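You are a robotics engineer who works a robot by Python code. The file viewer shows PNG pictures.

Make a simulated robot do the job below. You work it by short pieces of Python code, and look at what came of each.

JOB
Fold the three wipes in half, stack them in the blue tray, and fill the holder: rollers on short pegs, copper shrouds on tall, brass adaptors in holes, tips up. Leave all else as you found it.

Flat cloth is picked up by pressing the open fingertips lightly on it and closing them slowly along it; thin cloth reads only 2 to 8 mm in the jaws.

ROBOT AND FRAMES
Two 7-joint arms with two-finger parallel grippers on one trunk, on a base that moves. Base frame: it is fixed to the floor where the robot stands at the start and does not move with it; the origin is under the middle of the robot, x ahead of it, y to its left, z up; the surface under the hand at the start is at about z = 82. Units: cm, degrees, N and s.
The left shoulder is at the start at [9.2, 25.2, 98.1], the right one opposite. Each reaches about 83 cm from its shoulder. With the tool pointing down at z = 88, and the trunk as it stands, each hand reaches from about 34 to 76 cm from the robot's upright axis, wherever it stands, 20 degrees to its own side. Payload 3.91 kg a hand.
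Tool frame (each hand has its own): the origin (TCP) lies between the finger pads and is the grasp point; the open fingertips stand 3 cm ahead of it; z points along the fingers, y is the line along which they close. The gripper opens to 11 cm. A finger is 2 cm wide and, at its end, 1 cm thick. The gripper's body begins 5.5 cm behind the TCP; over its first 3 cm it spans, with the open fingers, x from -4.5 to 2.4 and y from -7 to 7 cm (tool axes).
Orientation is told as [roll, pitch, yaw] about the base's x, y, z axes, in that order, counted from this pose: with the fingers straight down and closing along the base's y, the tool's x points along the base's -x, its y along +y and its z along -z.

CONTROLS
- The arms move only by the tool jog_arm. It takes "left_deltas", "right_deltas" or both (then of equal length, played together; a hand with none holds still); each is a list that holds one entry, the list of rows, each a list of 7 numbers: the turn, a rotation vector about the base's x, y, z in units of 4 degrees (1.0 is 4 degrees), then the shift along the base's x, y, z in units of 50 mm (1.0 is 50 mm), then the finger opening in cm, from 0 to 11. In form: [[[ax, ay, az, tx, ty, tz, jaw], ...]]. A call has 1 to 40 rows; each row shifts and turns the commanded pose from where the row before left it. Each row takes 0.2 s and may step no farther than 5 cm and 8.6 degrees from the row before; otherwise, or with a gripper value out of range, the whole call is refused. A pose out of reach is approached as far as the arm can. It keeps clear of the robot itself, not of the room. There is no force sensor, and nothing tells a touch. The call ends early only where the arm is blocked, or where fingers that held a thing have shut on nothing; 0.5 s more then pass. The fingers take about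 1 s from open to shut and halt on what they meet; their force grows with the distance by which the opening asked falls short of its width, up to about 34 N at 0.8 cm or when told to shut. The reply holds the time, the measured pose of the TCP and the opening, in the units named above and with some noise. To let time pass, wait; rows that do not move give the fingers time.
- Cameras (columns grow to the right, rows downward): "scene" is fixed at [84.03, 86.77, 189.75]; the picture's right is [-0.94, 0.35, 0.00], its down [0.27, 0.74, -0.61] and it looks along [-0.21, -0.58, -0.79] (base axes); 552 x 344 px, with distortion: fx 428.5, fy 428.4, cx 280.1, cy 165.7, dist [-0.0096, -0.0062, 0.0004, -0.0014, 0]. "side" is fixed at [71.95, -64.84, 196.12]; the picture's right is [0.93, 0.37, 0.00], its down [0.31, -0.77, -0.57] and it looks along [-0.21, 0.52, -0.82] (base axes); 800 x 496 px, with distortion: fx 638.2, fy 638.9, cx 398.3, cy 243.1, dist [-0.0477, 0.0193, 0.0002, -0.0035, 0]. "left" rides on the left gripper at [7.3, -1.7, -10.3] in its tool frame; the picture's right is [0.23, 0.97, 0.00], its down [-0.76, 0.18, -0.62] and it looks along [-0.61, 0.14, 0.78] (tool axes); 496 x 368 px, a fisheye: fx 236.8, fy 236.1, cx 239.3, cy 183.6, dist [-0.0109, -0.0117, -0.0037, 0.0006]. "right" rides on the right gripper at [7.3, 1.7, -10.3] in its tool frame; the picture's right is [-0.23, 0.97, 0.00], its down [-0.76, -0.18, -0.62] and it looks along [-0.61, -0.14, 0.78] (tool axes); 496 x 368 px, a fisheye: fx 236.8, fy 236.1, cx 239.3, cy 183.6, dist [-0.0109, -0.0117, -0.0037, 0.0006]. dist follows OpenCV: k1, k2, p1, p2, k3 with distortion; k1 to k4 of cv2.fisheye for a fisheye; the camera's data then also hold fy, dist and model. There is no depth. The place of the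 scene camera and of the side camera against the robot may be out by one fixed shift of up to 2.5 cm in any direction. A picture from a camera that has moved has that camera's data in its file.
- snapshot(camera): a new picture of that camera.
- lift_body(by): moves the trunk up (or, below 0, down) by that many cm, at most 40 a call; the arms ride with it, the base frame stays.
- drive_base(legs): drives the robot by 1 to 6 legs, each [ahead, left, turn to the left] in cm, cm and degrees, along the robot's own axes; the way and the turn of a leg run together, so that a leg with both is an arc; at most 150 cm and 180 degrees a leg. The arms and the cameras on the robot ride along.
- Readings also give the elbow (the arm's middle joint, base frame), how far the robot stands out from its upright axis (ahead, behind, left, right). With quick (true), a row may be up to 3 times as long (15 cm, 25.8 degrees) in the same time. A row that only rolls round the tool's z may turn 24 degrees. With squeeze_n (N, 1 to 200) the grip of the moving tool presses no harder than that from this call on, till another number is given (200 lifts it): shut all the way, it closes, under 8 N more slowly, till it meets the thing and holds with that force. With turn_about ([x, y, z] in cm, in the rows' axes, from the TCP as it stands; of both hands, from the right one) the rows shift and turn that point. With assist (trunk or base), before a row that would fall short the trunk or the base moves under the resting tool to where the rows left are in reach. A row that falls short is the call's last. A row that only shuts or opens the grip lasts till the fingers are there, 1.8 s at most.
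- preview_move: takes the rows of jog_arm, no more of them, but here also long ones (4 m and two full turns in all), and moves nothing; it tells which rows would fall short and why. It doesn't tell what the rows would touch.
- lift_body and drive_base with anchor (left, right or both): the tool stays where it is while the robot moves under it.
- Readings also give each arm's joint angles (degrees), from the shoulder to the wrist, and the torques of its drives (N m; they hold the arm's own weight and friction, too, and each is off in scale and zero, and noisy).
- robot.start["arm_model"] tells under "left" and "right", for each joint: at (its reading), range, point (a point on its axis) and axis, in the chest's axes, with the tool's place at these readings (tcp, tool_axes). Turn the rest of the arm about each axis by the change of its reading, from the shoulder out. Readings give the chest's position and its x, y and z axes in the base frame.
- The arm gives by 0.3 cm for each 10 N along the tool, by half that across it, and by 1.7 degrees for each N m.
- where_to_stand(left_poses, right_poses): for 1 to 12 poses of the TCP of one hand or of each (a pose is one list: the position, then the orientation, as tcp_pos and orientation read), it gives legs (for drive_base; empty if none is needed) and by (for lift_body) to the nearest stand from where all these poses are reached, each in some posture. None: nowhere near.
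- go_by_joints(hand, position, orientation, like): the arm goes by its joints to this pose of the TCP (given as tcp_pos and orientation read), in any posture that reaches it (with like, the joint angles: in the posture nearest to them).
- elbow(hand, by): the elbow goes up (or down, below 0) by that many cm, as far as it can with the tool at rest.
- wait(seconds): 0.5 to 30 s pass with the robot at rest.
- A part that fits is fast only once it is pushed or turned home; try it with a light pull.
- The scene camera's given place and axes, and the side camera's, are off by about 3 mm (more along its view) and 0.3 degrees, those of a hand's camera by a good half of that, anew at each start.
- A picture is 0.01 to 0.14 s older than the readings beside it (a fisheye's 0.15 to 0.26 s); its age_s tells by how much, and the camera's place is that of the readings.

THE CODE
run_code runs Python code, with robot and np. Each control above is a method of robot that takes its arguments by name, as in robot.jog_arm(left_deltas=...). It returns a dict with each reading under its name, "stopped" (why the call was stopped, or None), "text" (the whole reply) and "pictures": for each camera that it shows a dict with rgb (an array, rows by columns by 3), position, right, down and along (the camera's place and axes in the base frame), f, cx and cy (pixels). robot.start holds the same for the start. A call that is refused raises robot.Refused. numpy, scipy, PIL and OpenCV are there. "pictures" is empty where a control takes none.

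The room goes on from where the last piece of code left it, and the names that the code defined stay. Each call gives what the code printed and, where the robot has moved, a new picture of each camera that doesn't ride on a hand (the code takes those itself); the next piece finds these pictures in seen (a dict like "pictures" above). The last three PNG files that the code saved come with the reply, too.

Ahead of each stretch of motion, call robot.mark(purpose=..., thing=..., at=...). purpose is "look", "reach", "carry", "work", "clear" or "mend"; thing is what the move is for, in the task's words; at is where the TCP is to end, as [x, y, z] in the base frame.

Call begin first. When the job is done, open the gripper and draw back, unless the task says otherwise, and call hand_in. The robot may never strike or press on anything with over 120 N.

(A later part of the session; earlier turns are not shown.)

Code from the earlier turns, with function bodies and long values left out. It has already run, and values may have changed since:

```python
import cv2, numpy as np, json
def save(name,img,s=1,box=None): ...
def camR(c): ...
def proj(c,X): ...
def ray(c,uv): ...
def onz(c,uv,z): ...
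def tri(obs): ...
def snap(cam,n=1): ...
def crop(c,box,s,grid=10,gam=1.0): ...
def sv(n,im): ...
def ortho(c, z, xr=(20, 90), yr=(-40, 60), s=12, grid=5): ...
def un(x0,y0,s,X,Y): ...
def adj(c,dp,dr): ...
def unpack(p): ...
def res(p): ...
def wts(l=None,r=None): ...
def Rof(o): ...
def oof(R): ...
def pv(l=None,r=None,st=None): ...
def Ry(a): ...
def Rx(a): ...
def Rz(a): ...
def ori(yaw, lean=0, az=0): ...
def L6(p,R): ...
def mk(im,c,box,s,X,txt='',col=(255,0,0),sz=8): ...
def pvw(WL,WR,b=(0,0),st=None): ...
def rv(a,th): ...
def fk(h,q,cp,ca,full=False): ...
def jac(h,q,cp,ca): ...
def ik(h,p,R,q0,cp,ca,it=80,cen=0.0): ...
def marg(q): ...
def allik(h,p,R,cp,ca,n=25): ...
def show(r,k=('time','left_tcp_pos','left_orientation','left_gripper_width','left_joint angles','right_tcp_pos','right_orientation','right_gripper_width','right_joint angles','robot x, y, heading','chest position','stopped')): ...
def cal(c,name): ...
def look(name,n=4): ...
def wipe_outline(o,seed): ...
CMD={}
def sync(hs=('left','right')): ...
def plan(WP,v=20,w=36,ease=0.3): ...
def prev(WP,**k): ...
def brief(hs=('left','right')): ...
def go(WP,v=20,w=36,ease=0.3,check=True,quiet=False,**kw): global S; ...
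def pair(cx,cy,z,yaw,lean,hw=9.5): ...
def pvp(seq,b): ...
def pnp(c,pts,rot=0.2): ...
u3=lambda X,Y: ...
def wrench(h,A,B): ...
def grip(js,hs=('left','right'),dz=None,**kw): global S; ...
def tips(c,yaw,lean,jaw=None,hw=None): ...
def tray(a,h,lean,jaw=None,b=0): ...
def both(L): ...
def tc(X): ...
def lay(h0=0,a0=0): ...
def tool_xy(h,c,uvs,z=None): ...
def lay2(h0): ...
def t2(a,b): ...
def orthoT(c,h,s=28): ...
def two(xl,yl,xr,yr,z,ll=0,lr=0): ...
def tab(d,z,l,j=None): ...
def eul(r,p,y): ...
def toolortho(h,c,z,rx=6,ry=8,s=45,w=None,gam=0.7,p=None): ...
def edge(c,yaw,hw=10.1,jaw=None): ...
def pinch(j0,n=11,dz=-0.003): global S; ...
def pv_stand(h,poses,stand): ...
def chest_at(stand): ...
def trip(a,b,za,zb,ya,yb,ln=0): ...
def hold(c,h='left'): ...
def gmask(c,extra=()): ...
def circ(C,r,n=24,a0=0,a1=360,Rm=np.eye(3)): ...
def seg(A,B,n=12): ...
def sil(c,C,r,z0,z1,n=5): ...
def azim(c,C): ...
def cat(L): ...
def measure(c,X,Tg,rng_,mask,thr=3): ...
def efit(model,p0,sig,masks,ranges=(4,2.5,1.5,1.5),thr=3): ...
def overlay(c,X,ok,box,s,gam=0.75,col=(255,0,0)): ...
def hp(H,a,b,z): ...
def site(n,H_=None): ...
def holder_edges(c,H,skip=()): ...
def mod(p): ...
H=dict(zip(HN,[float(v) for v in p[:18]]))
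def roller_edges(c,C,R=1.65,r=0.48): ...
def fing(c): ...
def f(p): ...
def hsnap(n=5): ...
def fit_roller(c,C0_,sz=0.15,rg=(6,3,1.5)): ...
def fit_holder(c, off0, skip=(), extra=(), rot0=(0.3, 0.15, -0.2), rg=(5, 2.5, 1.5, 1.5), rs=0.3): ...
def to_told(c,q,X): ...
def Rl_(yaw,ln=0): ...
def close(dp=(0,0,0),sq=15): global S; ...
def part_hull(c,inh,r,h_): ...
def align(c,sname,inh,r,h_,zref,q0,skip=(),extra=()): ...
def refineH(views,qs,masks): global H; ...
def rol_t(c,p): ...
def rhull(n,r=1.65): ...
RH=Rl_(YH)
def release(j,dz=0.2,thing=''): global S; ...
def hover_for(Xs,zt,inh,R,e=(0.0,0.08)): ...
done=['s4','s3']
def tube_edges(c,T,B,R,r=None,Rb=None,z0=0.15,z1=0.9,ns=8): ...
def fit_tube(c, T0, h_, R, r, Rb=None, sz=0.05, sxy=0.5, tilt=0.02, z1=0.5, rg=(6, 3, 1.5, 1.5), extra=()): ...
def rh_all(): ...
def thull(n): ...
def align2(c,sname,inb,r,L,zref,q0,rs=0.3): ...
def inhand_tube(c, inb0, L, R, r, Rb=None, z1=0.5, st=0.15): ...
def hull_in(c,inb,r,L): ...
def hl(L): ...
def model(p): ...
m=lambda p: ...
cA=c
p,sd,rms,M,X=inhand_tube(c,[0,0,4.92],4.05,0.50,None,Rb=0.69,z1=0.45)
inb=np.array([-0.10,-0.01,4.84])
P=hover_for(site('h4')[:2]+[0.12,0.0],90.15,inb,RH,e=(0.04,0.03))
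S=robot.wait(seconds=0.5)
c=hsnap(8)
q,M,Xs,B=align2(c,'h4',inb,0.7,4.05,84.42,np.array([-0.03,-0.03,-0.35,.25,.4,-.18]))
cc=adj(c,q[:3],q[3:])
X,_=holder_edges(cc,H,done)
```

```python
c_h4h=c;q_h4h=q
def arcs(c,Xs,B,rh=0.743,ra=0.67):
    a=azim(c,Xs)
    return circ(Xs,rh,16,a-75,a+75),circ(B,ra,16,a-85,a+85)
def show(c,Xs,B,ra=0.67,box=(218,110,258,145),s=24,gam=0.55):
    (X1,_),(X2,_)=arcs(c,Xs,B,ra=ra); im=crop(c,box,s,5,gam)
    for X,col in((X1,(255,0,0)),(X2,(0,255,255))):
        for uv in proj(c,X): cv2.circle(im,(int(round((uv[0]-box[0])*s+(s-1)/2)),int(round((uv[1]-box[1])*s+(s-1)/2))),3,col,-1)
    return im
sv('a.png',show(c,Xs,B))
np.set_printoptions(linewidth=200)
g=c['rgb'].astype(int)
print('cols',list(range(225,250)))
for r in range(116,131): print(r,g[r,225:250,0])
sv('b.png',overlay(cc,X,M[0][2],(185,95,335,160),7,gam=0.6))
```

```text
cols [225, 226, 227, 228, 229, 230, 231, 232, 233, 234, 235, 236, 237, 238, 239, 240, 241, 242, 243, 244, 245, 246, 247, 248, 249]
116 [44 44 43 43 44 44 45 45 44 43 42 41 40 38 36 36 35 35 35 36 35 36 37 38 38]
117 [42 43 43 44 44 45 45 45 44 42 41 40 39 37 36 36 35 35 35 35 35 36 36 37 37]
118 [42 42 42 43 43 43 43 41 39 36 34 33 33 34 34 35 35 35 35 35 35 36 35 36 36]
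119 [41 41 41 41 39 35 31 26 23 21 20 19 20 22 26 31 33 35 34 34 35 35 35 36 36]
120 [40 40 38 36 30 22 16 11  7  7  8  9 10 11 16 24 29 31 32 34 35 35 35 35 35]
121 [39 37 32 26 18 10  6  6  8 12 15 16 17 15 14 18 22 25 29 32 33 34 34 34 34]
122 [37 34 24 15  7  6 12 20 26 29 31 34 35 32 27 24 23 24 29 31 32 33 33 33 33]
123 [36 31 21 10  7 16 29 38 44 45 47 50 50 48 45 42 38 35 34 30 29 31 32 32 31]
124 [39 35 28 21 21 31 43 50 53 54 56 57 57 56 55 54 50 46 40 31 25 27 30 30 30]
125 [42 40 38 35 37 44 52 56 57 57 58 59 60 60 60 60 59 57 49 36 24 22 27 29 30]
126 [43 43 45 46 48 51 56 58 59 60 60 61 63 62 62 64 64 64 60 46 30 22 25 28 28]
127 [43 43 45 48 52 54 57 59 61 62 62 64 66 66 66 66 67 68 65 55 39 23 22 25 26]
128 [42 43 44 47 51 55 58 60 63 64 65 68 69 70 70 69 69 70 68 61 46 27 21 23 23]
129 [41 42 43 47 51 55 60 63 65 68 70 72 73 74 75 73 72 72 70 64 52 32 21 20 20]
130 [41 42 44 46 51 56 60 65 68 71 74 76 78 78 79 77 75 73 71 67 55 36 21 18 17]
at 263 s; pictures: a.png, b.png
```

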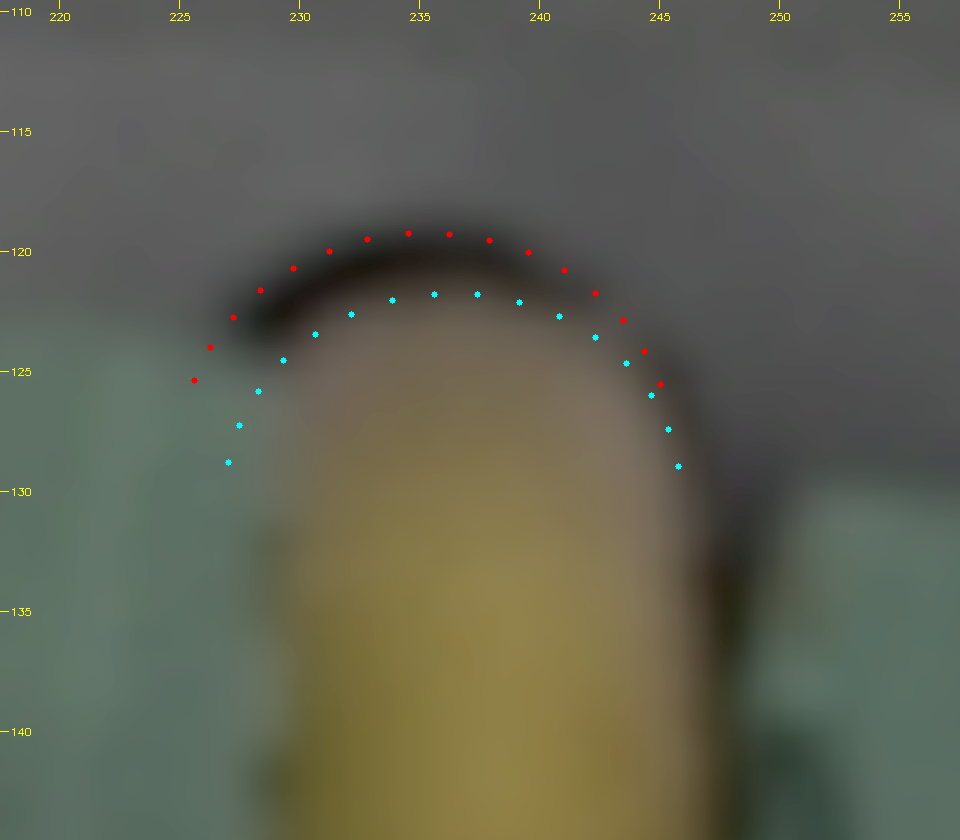

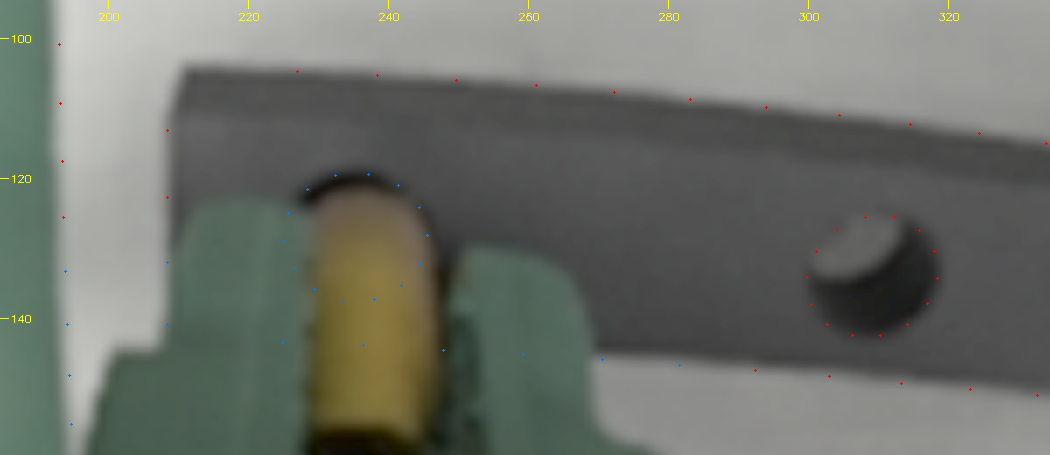

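```python
S0=S
P=CMD['left'][0]+[0.08,-0.08,0]
go({'left':[([*P[:2],90.0],),([*P[:2],89.3],)]},v=[0.7,1.3],ease=0.15)
F=wrench('left',S0,S); print(F)
e=np.array(S['left_tcp_pos'])-CMD['left'][0]
c=hsnap(4); sv('a.png',crop(c,(200,100,280,180),11,gam=0.55))
if e[2]<0.1 and np.abs(F[0]).max()<2.8:
    go({'left':[([*P[:2],88.0],)]},v=2); print(wrench('left',S0,S))
    c=hsnap(4); sv('b.png',crop(c,(200,100,280,180),11,gam=0.55))
```

```text
left t 264.1 pos [64.86, -18.49, 89.25] err [-0.04  0.05 -0.05] ori [0.1, 0.1, -15.0] w 1.23 q [118.8, 33.6, -84.4, 70.4, 86.7, -93.4, 62.0] tq [20.44, 0.5, 7.85, 0.23, 0.04, 0.07, -0.11]
(array([ 0.8, -1.6, -0.5]), array([-0.19,  0.75,  0.23,  0.46,  0.06,  0.06, -0.04]))
left t 265.4 pos [64.83, -18.56, 88.1] err [-0.07 -0.02  0.1 ] ori [0.2, 0.1, -15.0] w 1.23 q [117.7, 33.4, -84.5, 70.2, 85.9, -92.5, 61.9] tq [19.96, 0.03, 7.14, 0.05, -0.01, -0.04, -0.06]
(array([ 0.7, -1. ,  0.8]), array([-0.67,  0.28, -0.48,  0.28,  0.01, -0.05,  0.01]))
at 265 s; pictures: scene, side, a.png, b.png
```

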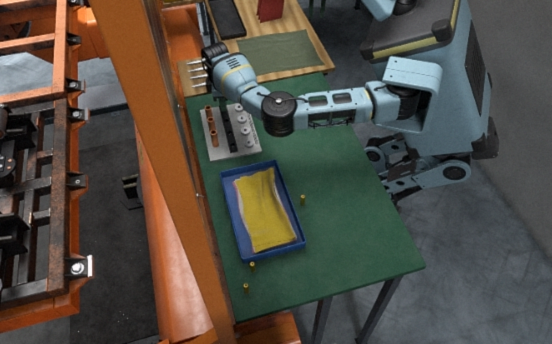

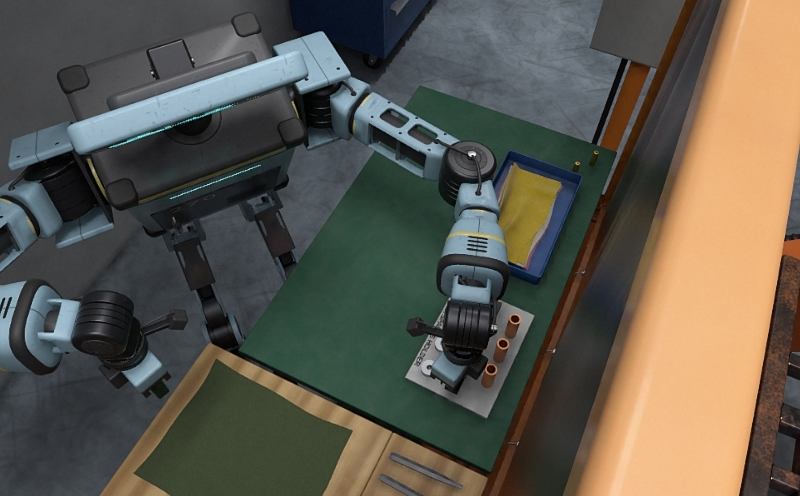

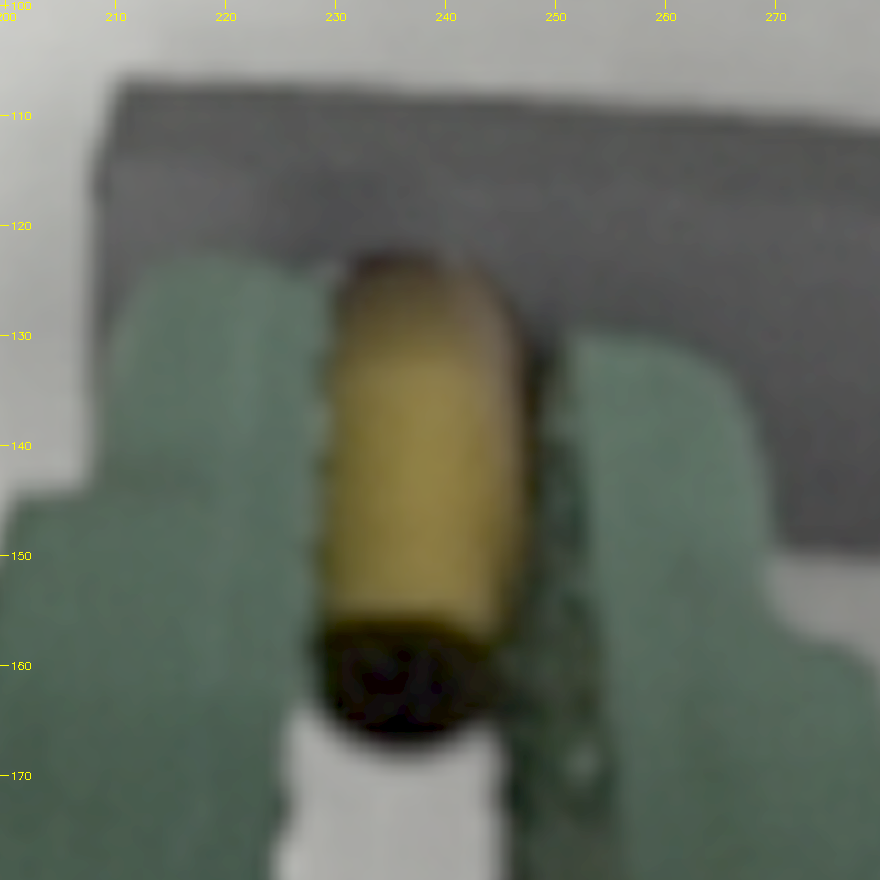

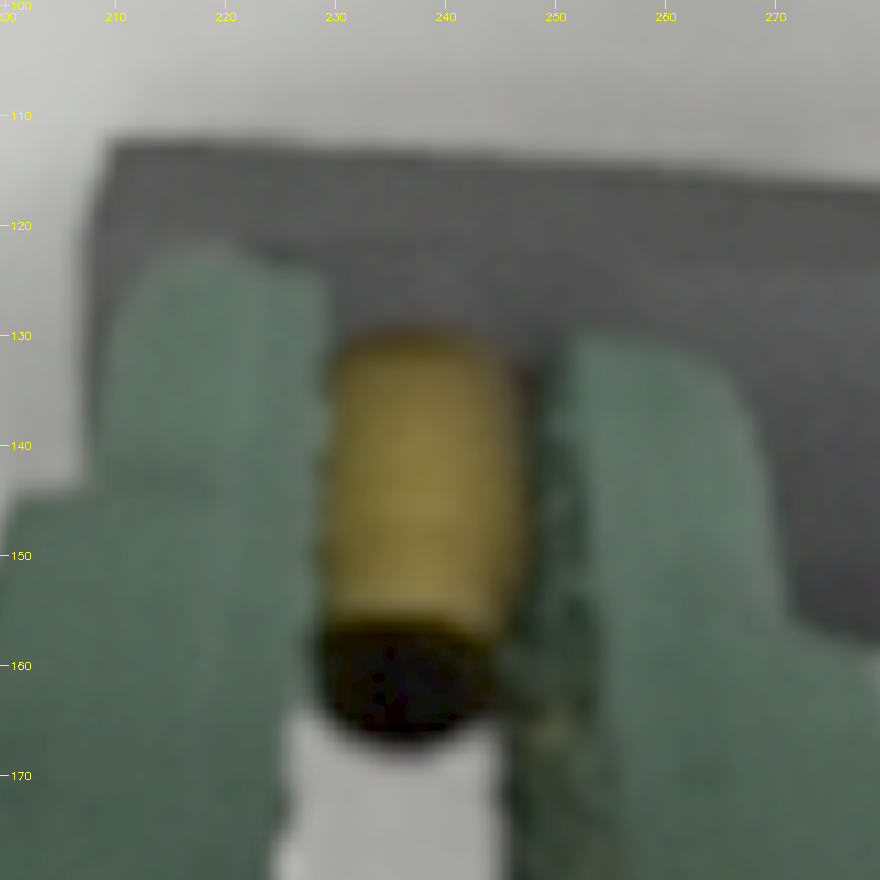

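```python
release(2.8,0.1,'brass adaptor in hole'); done.append('h4')
robot.mark(purpose='reach',thing='second brass adaptor',at=[53.46,25.45,87.05])
go({'left':[([64.85,-18.4,91.6],RH,2.8),([62.8,-11,93.5],RH,3.0),([55.2,18.5,92.8],RH,3.2),([53.5,25.25,90.7],RH,3.2),([53.48,25.47,87.05],RH,3.2)]},v=[11,22,26,18,6])
c=hsnap(5)
p,sd,rms,M,X=fit_tube(c,[53.46,25.45,86.1],4.05,0.50,None,Rb=0.67,sz=0.03,tilt=0.05,z1=0.7)
print(p.round(2),sd.round(2),rms)
sv('b.png',overlay(c,X,M[0][2],(200,105,280,185),11,gam=0.6))
sv('a.png',crop(c,(0,0,496,368),2,grid=50))
```

```text
left t 266.1 pos [64.82, -18.56, 88.09] err [-0.08 -0.02 -0.01] ori [0.3, 0.1, -15.0] w 2.83 q [117.6, 33.4, -84.5, 70.2, 85.9, -92.5, 62.0] tq [21.27, 0.8, 7.65, 0.07, 0.0, 0.03, -0.07]
left t 270.3 pos [53.45, 25.48, 87.01] err [-0.03  0.01 -0.04] ori [0.3, 0.3, -15.0] w 3.12 q [117.2, 115.6, -90.9, 130.9, 88.3, -85.8, 40.7] tq [0.36, 1.7, 7.08, -0.32, -0.04, 0.04, -0.09]
[53.57 25.49 86.06 -0.   -0.04] [0.02 0.01 0.03 0.02 0.02] [(42, 0.38)]
at 270 s; pictures: scene, side, b.png, a.png
```

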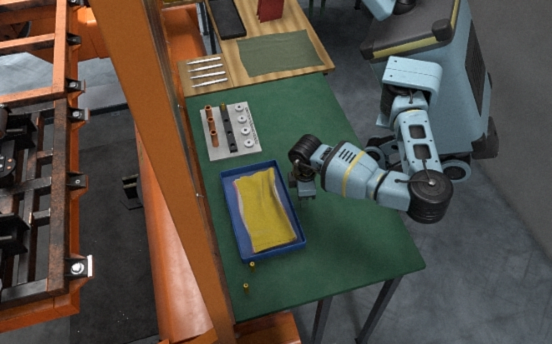

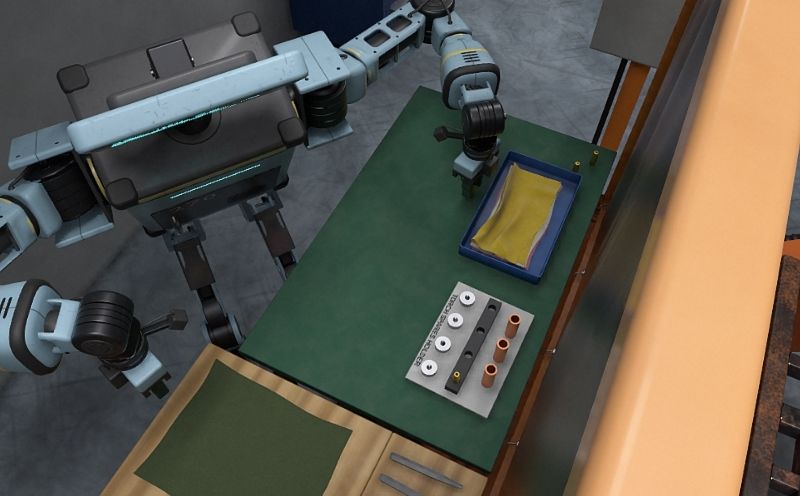

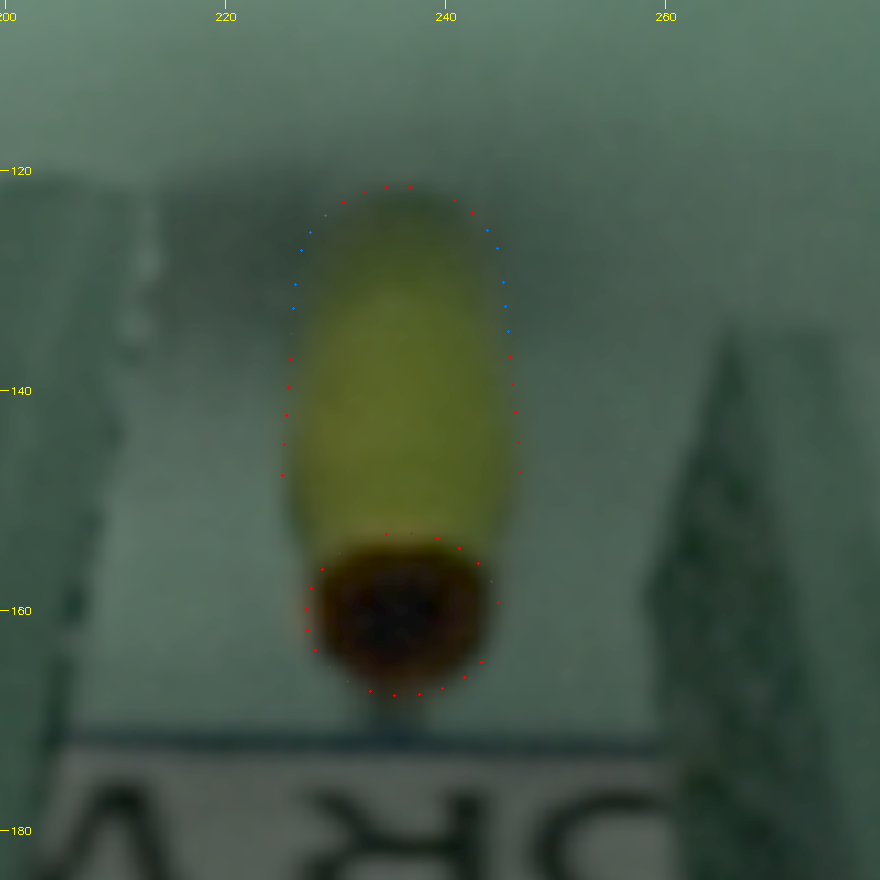

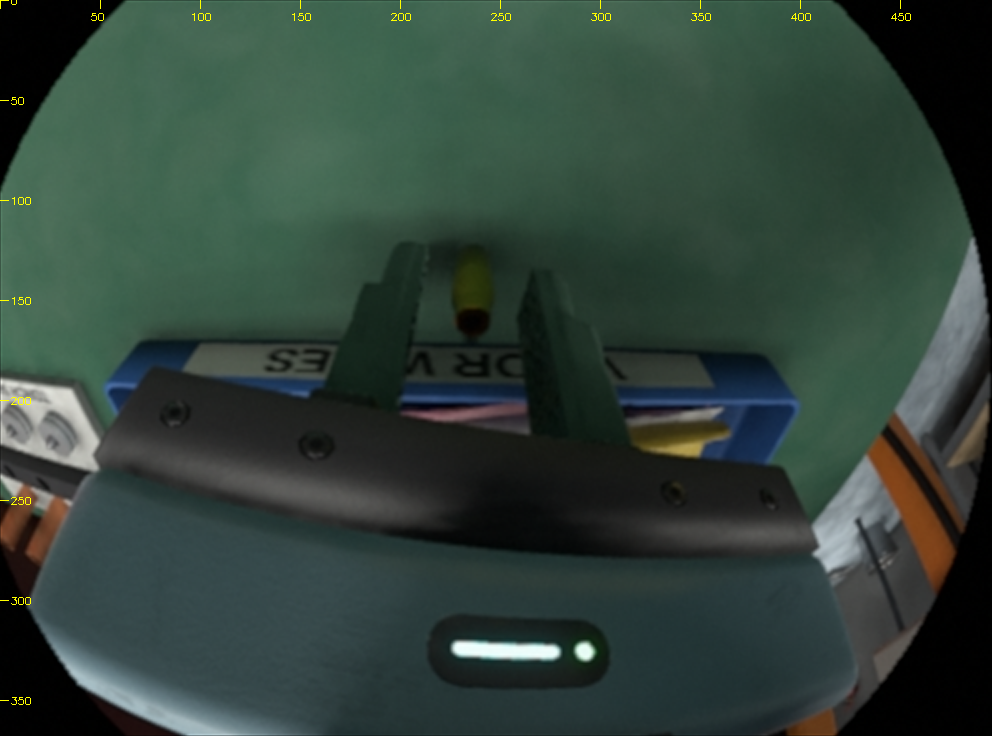

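```python
c_preA=c
close(np.zeros(3),15)
c=hsnap(8); cA2=c; zpick=S['left_tcp_pos'][2]
sv('a.png',np.hstack([crop(k,(215,110,260,180),10,gam=0.5) for k in(cA,cA2)]))
inb=np.array([-0.10,-0.01,zpick-82.2]); print(inb)
if 1.1<S['left_gripper_width']<1.5:
    P=hover_for(site('h3')[:2]+[0.17,-0.05],84.75+0.52+inb[2],inb,RH,e=(0.05,0.0)); print(P)
    robot.mark(purpose='carry',thing='second brass adaptor into hole',at=[*P[:2],88.05])
    go({'left':[([53.5,25.2,90.8],),([55.6,18.5,93.2],),([63.8,-7,93.2],),(P+[-0.05,0.2,1.5],RH),(P,RH)]},v=[11,18,24,15,4])
    S=robot.wait(seconds=0.5)
    c=hsnap(8)
    q,M,Xs,B=align2(c,'h3',inb,0.7,4.05,84.42,q_h4h)
    sv('b.png',show(c,Xs,B))
    cc=adj(c,q[:3],q[3:]); X,_=holder_edges(cc,H,done)
    sv('c.png',overlay(cc,X,M[0][2],(110,0,430,220),3,gam=0.7))
```

```text
left t 272.0 pos [53.44, 25.49, 87.01] err [-0.04  0.02 -0.04] ori [0.3, -0.1, -15.1] w 1.23 q [117.1, 115.8, -90.9, 131.1, 88.0, -85.4, 40.7] tq [0.33, 1.26, 7.03, -0.28, -0.01, 0.02, -0.07]
[-0.1  -0.01  4.81]
[ 65.46 -12.96  90.08]
left t 275.9 pos [65.41, -12.96, 90.01] err [-0.05  0.   -0.07] ori [0.3, 0.0, -15.0] w 1.23 q [118.2, 43.1, -83.1, 80.2, 86.9, -94.7, 62.3] tq [19.56, 0.36, 8.13, -0.23, -0.03, 0.0, -0.07]
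q [-0.02  0.01 -0.34  0.15  0.44 -0.22] [0.03 0.04 0.02 0.08 0.1  0.05] [(134, 0.24)] site [ 65.48 -12.94  84.81] bottom [ 65.52 -12.98  85.23] d [-0.04  0.04 -0.42]
at 276 s; pictures: scene, side, a.png, b.png, c.png
```

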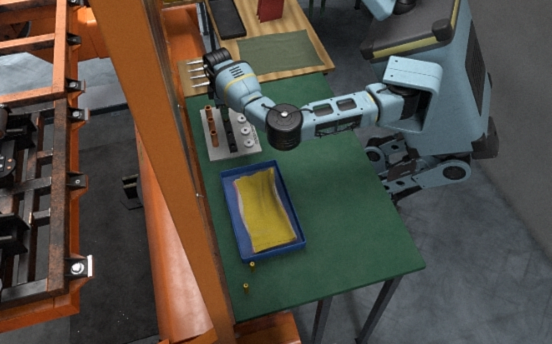

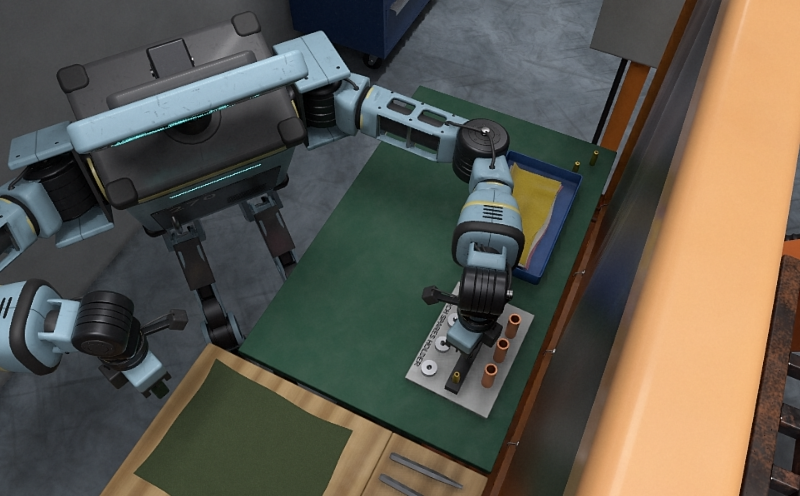

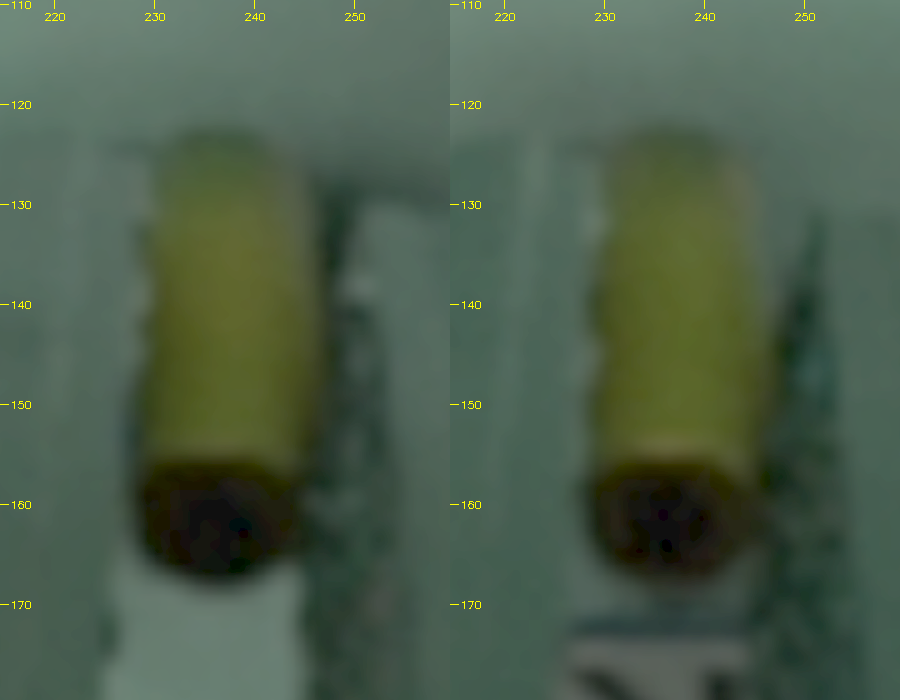

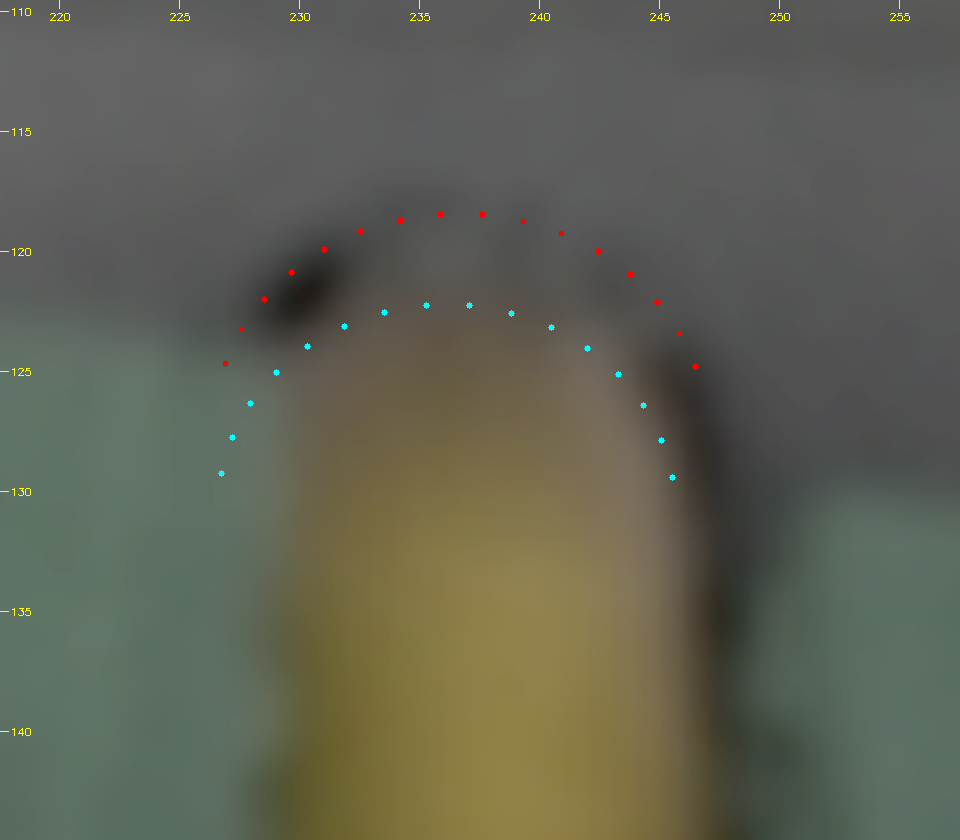

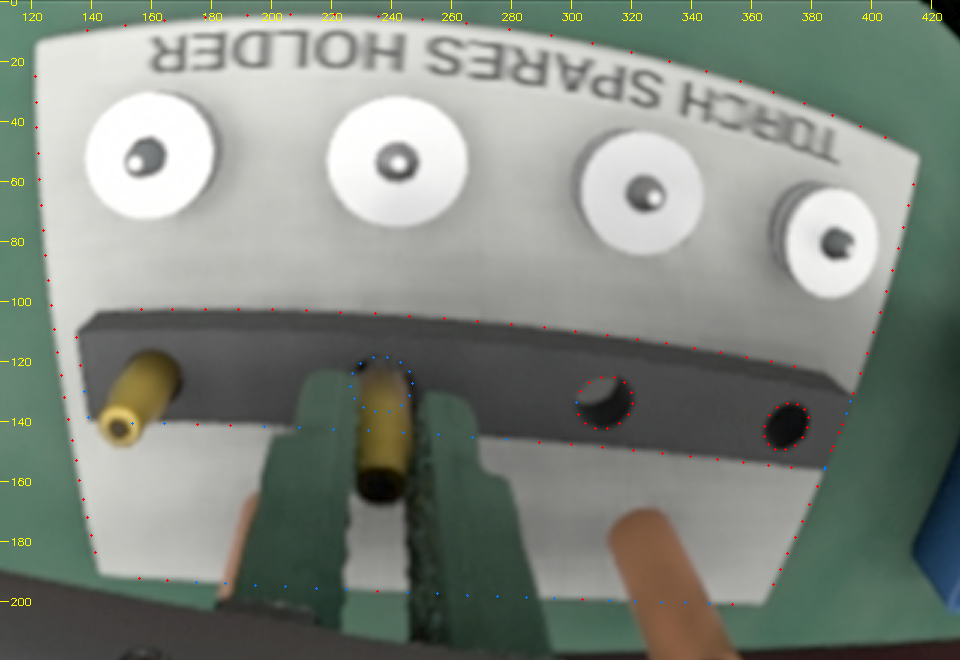

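```python
c_h3h=c;q_h3h=q;S0=S
P=CMD['left'][0]+[-0.04,0.03,0]; z0=P[2]
go({'left':[([*P[:2],z0-0.15],),([*P[:2],z0-0.8],)]},v=[0.7,1.3],ease=0.15)
F=wrench('left',S0,S); print(F)
e=np.array(S['left_tcp_pos'])-CMD['left'][0]
c=hsnap(4); sv('a.png',crop(c,(200,100,280,180),11,gam=0.55))
if e[2]<0.1 and np.abs(F[0]).max()<2.8:
    go({'left':[([*P[:2],87.95],)]},v=2); print(wrench('left',S0,S))
    c=hsnap(4); sv('b.png',crop(c,(200,100,280,180),11,gam=0.55))
```

```text
left t 277.6 pos [65.37, -12.92, 89.23] err [-0.05  0.01 -0.05] ori [0.3, 0.0, -15.0] w 1.23 q [117.4, 43.1, -83.2, 80.4, 86.4, -94.0, 62.4] tq [19.22, 0.92, 8.09, -0.02, -0.05, 0.08, -0.08]
(array([-0.4, -1.3,  0.4]), array([-0.5 ,  0.9 , -0.04, -0.06, -0.05,  0.07, -0.02]))
left t 278.8 pos [65.34, -12.97, 88.15] err [-0.08 -0.04  0.2 ] ori [0.3, 0.0, -15.0] w 1.23 q [116.3, 43.1, -83.3, 80.4, 85.7, -92.9, 62.3] tq [16.58, 0.12, 7.03, -0.16, -0.11, 0.19, -0.1]
(array([-0.6,  0.5,  5.6]), array([-3.14,  0.1 , -1.1 , -0.2 , -0.11,  0.18, -0.04]))
at 279 s; pictures: scene, side, a.png, b.png
```

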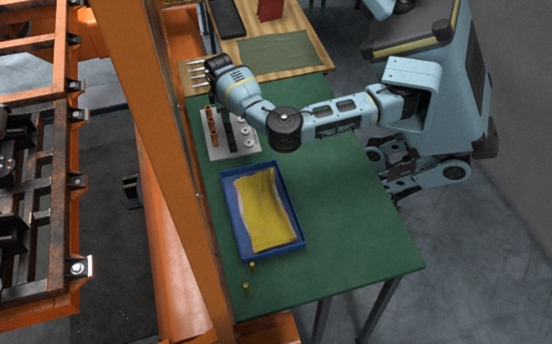

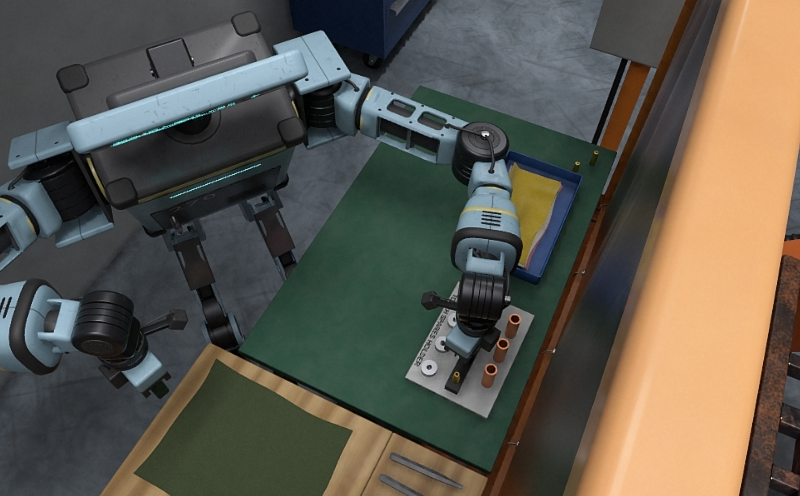

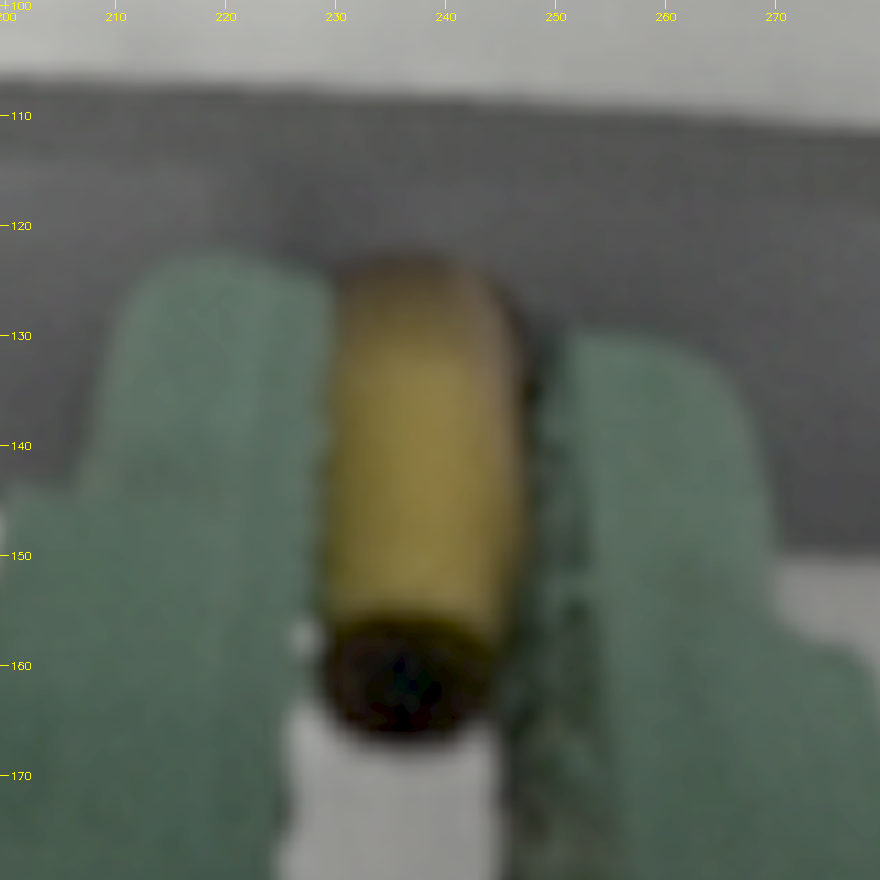

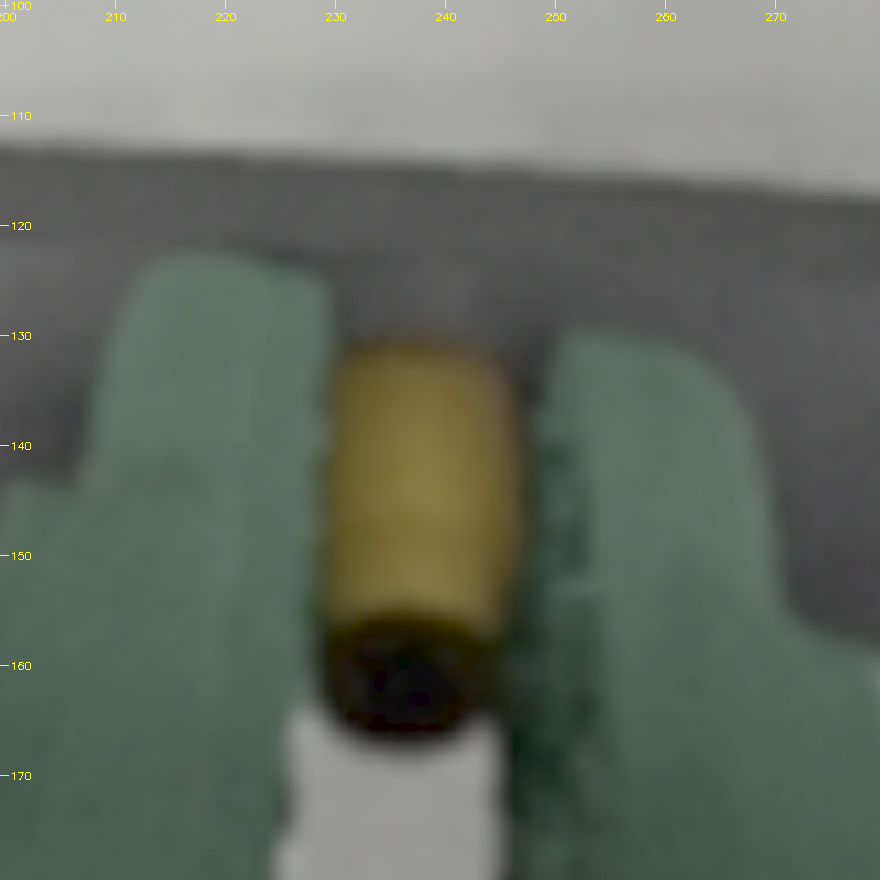

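```python
release(2.8,0.2,'second brass adaptor in hole'); done.append('h3')
RC=Rl_(-85)
robot.mark(purpose='reach',thing='third brass adaptor',at=[73.53,40.25,86.95])
go({'left':[([65.4,-12.8,91.6],RH,2.8),([66,-4,94.3],Rl_(-20),2.9),([72,33,93.5],Rl_(-78),3.0),([73.45,40.0,91.5],RC,3.0),([73.52,40.3,89.9],RC,3.0)]},v=[11,22,26,18,5])
c=hsnap(5)
p,sd,rms,M,X=fit_tube(c,[73.53,40.25,86.0],4.05,0.50,None,Rb=0.67,sz=0.03,tilt=0.05,z1=0.7)
print(p.round(2),sd.round(2),rms)
sv('b.png',overlay(c,X,M[0][2],(200,85,280,165),11,gam=0.6))
sv('a.png',crop(c,(0,0,496,368),2,grid=50))
```

```text
left t 279.5 pos [65.33, -12.97, 88.15] err [-0.09 -0.04  0.  ] ori [0.2, 0.0, -15.0] w 2.8 q [116.3, 43.2, -83.3, 80.5, 85.7, -92.9, 62.4] tq [19.21, 1.17, 8.06, 0.14, 0.0, 0.02, -0.07]
left t 283.4 pos [73.51, 40.25, 89.91] err [-0.01 -0.05  0.01] ori [0.3, 0.1, -85.0] w 2.8 q [112.1, 98.1, -80.4, 70.3, 90.8, -90.6, -72.3] tq [4.28, 4.11, 7.58, -0.29, -0.1, 0.05, -0.03]
[73.67 40.23 85.99  0.    0.05] [0.01 0.02 0.03 0.01 0.02] [(52, 0.13)]
at 283 s; pictures: scene, side, b.png, a.png
```

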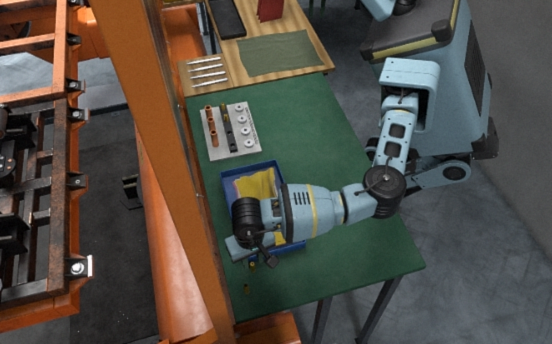

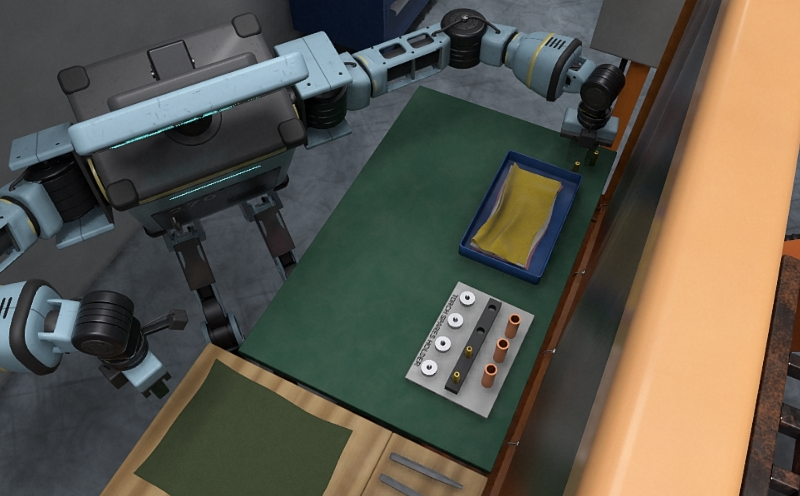

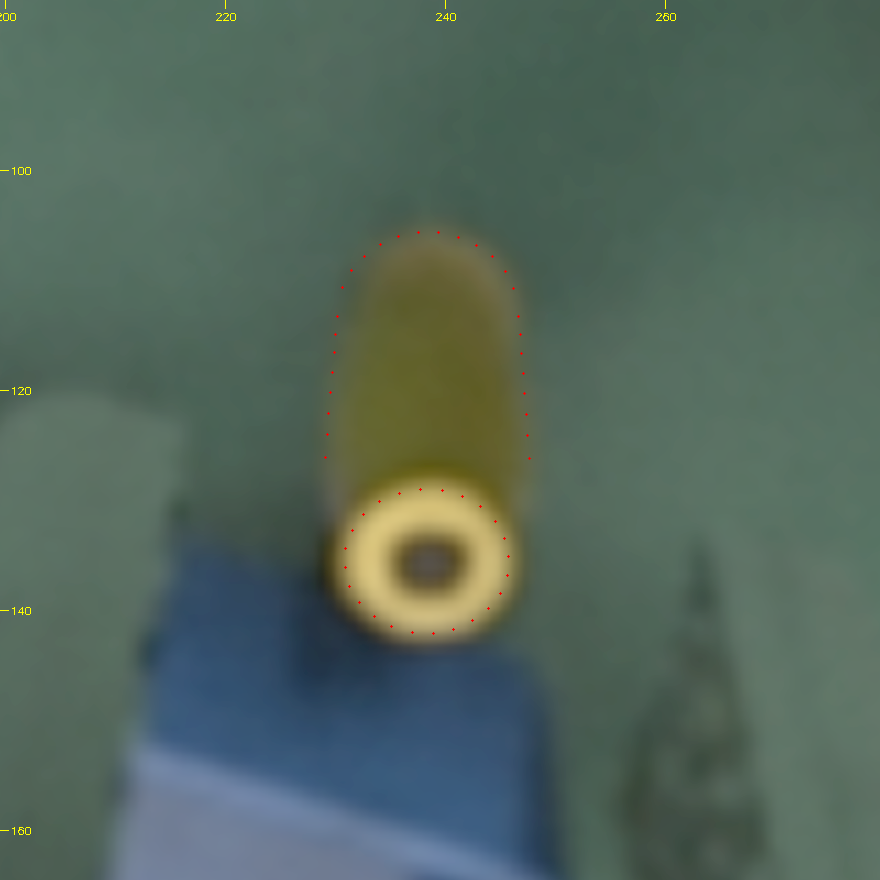

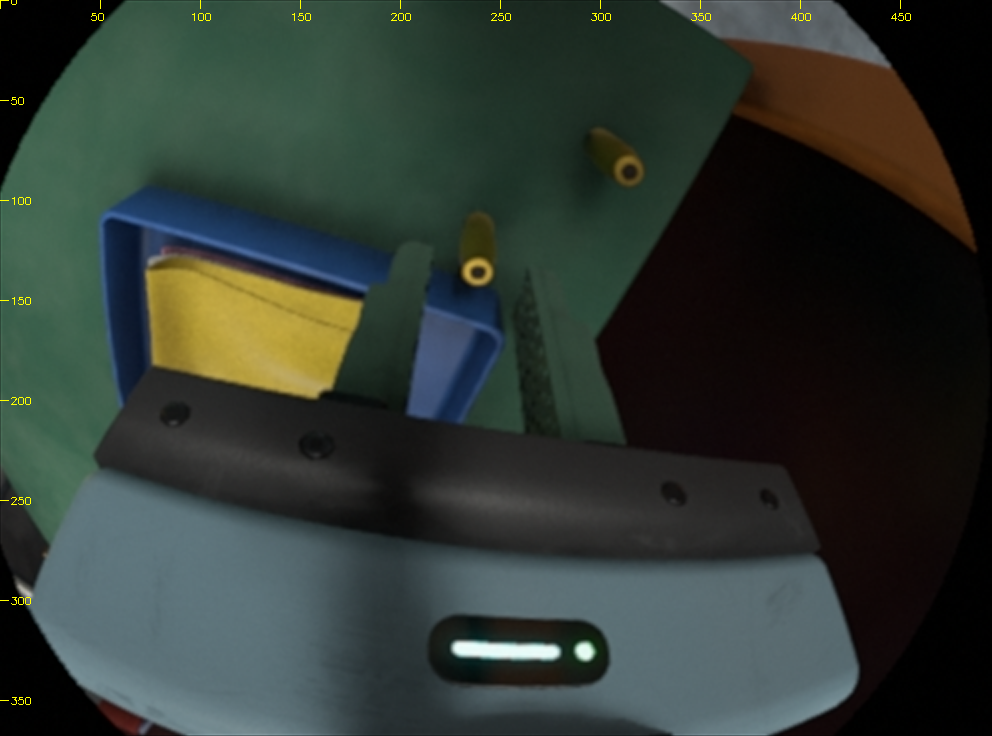

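```python
c_adCh=c
print('rim',np.round(onz(c,(225,155),85.45),2),np.round(onz(c,(160,131),85.45),2))
pD,sd,rms,M,X=fit_tube(c,[76.9,45.15,86.0],4.05,0.50,0.24,Rb=0.67,sz=0.03,tilt=0.03,z1=0.7)
print('adD',pD.round(2),sd.round(2),rms)
sv('c.png',overlay(c,X,M[0][2],(280,50,340,105),14,gam=0.6))
S0=S
go({'left':[([73.68,40.33,89.2],),([73.68,40.33,86.92],)]},v=[4,5])
print(wrench('left',S0,S))
if abs(S['left_tcp_pos'][2]-86.92)<0.15:
    close(np.zeros(3),15)
c=hsnap(8); cA3=c; zpick=S['left_tcp_pos'][2]
sv('a.png',np.hstack([crop(k,(215,110,260,180),8,gam=0.5) for k in(cA,cA2,cA3)]))
```

```text
rim [[73.33 38.16 85.45]] [[68.31 38.75 85.45]]
adD [77.01 45.24 86.   -0.01  0.03] [0.01 0.01 0.03 0.01 0.01] [(64, 0.14)]
left t 284.7 pos [73.62, 40.31, 86.89] err [-0.06 -0.02 -0.03] ori [0.3, 0.2, -85.0] w 2.8 q [109.6, 97.7, -83.8, 69.7, 93.1, -85.1, -72.6] tq [4.57, 4.32, 7.49, -0.95, -0.02, 0.07, -0.08]
(array([-1. , -0.9, -0.1]), array([ 0.29,  0.21, -0.09, -0.66,  0.08,  0.02, -0.05]))
left t 286.2 pos [73.62, 40.29, 86.9] err [-0.06 -0.04 -0.02] ori [0.3, 0.2, -85.0] w 1.23 q [109.5, 97.7, -83.8, 69.8, 93.1, -85.1, -72.6] tq [4.75, 4.53, 7.48, -0.94, -0.07, 0.03, -0.07]
at 286 s; pictures: scene, side, c.png, a.png
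```

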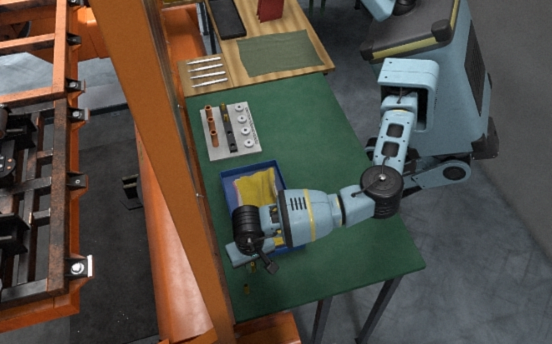

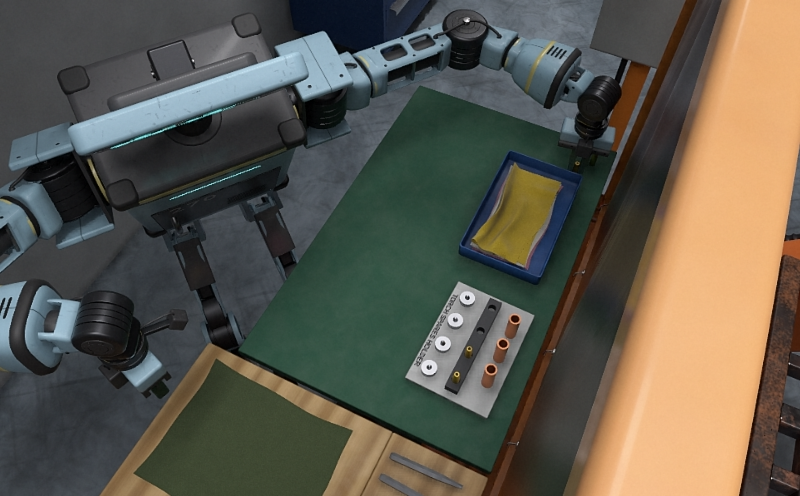

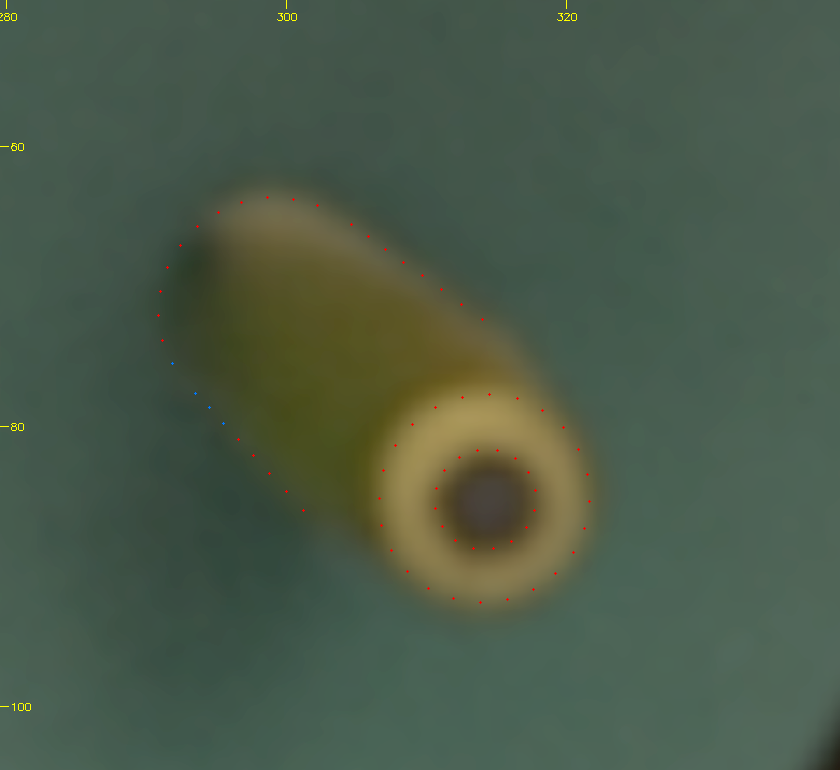

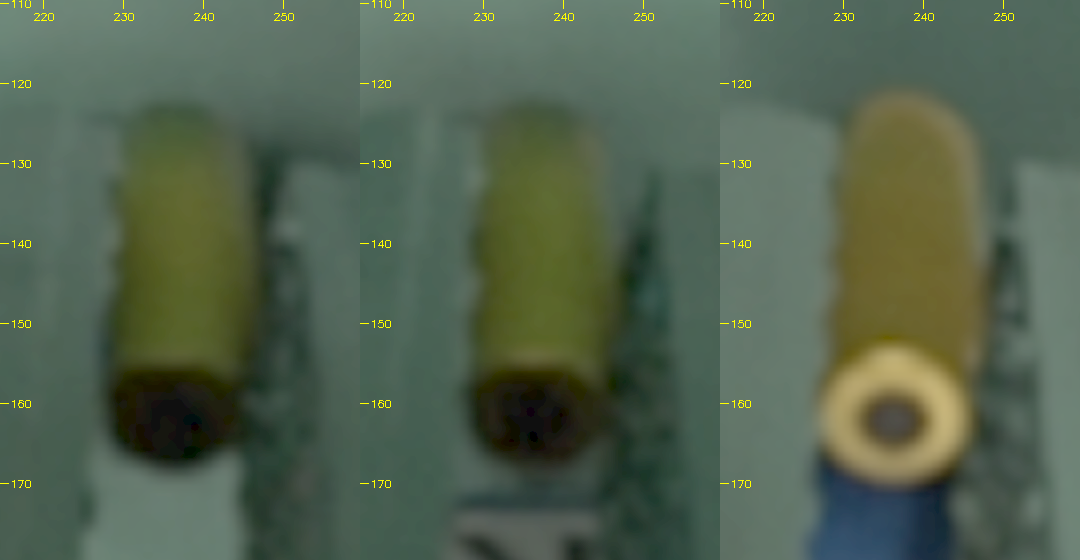

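```python
inb=np.array([-0.09,-0.01,4.83])
P=hover_for(site('h2')[:2]+[0.15,-0.02],84.78+0.5+inb[2],inb,RH,e=(0.05,0.0)); print(P)
robot.mark(purpose='carry',thing='third brass adaptor into hole',at=[*P[:2],88.1])
go({'left':[([73.6,40.2,91.2],),([71.8,33,93.8],Rl_(-77)),([66.8,-1,93.6],Rl_(-20)),(P+[0,0.2,1.5],RH),(P,RH)]},v=[11,18,24,15,4])
S=robot.wait(seconds=0.5)
c=hsnap(8)
q,M,Xs,B=align2(c,'h2',inb,0.7,4.05,84.42,q_h3h)
sv('b.png',show(c,Xs,B))
cc=adj(c,q[:3],q[3:]); X,_=holder_edges(cc,H,done)
sv('c.png',overlay(cc,X,M[0][2],(60,0,380,220),3,gam=0.7))
sv('a.png',np.hstack([crop(k,(215,110,260,180),8,gam=0.5) for k in(c_h4h,c_h3h,c)]))
```

```text
[66.03 -7.36 90.11]
left t 290.3 pos [65.95, -7.36, 90.09] err [-0.08  0.   -0.02] ori [0.5, -0.1, -15.3] w 1.23 q [113.8, 51.7, -76.2, 88.1, 84.7, -98.0, 60.5] tq [17.57, 1.11, 8.25, 0.21, -0.05, 0.09, -0.1]
q [-0.08 -0.12 -0.27  0.36  0.36 -0.18] [0.04 0.04 0.02 0.1  0.11 0.05] [(113, 0.25)] site [66.1  -7.3  84.73] bottom [66.04 -7.37 85.28] d [ 0.06  0.07 -0.55]
at 291 s; pictures: scene, side, b.png, c.png, a.png
```

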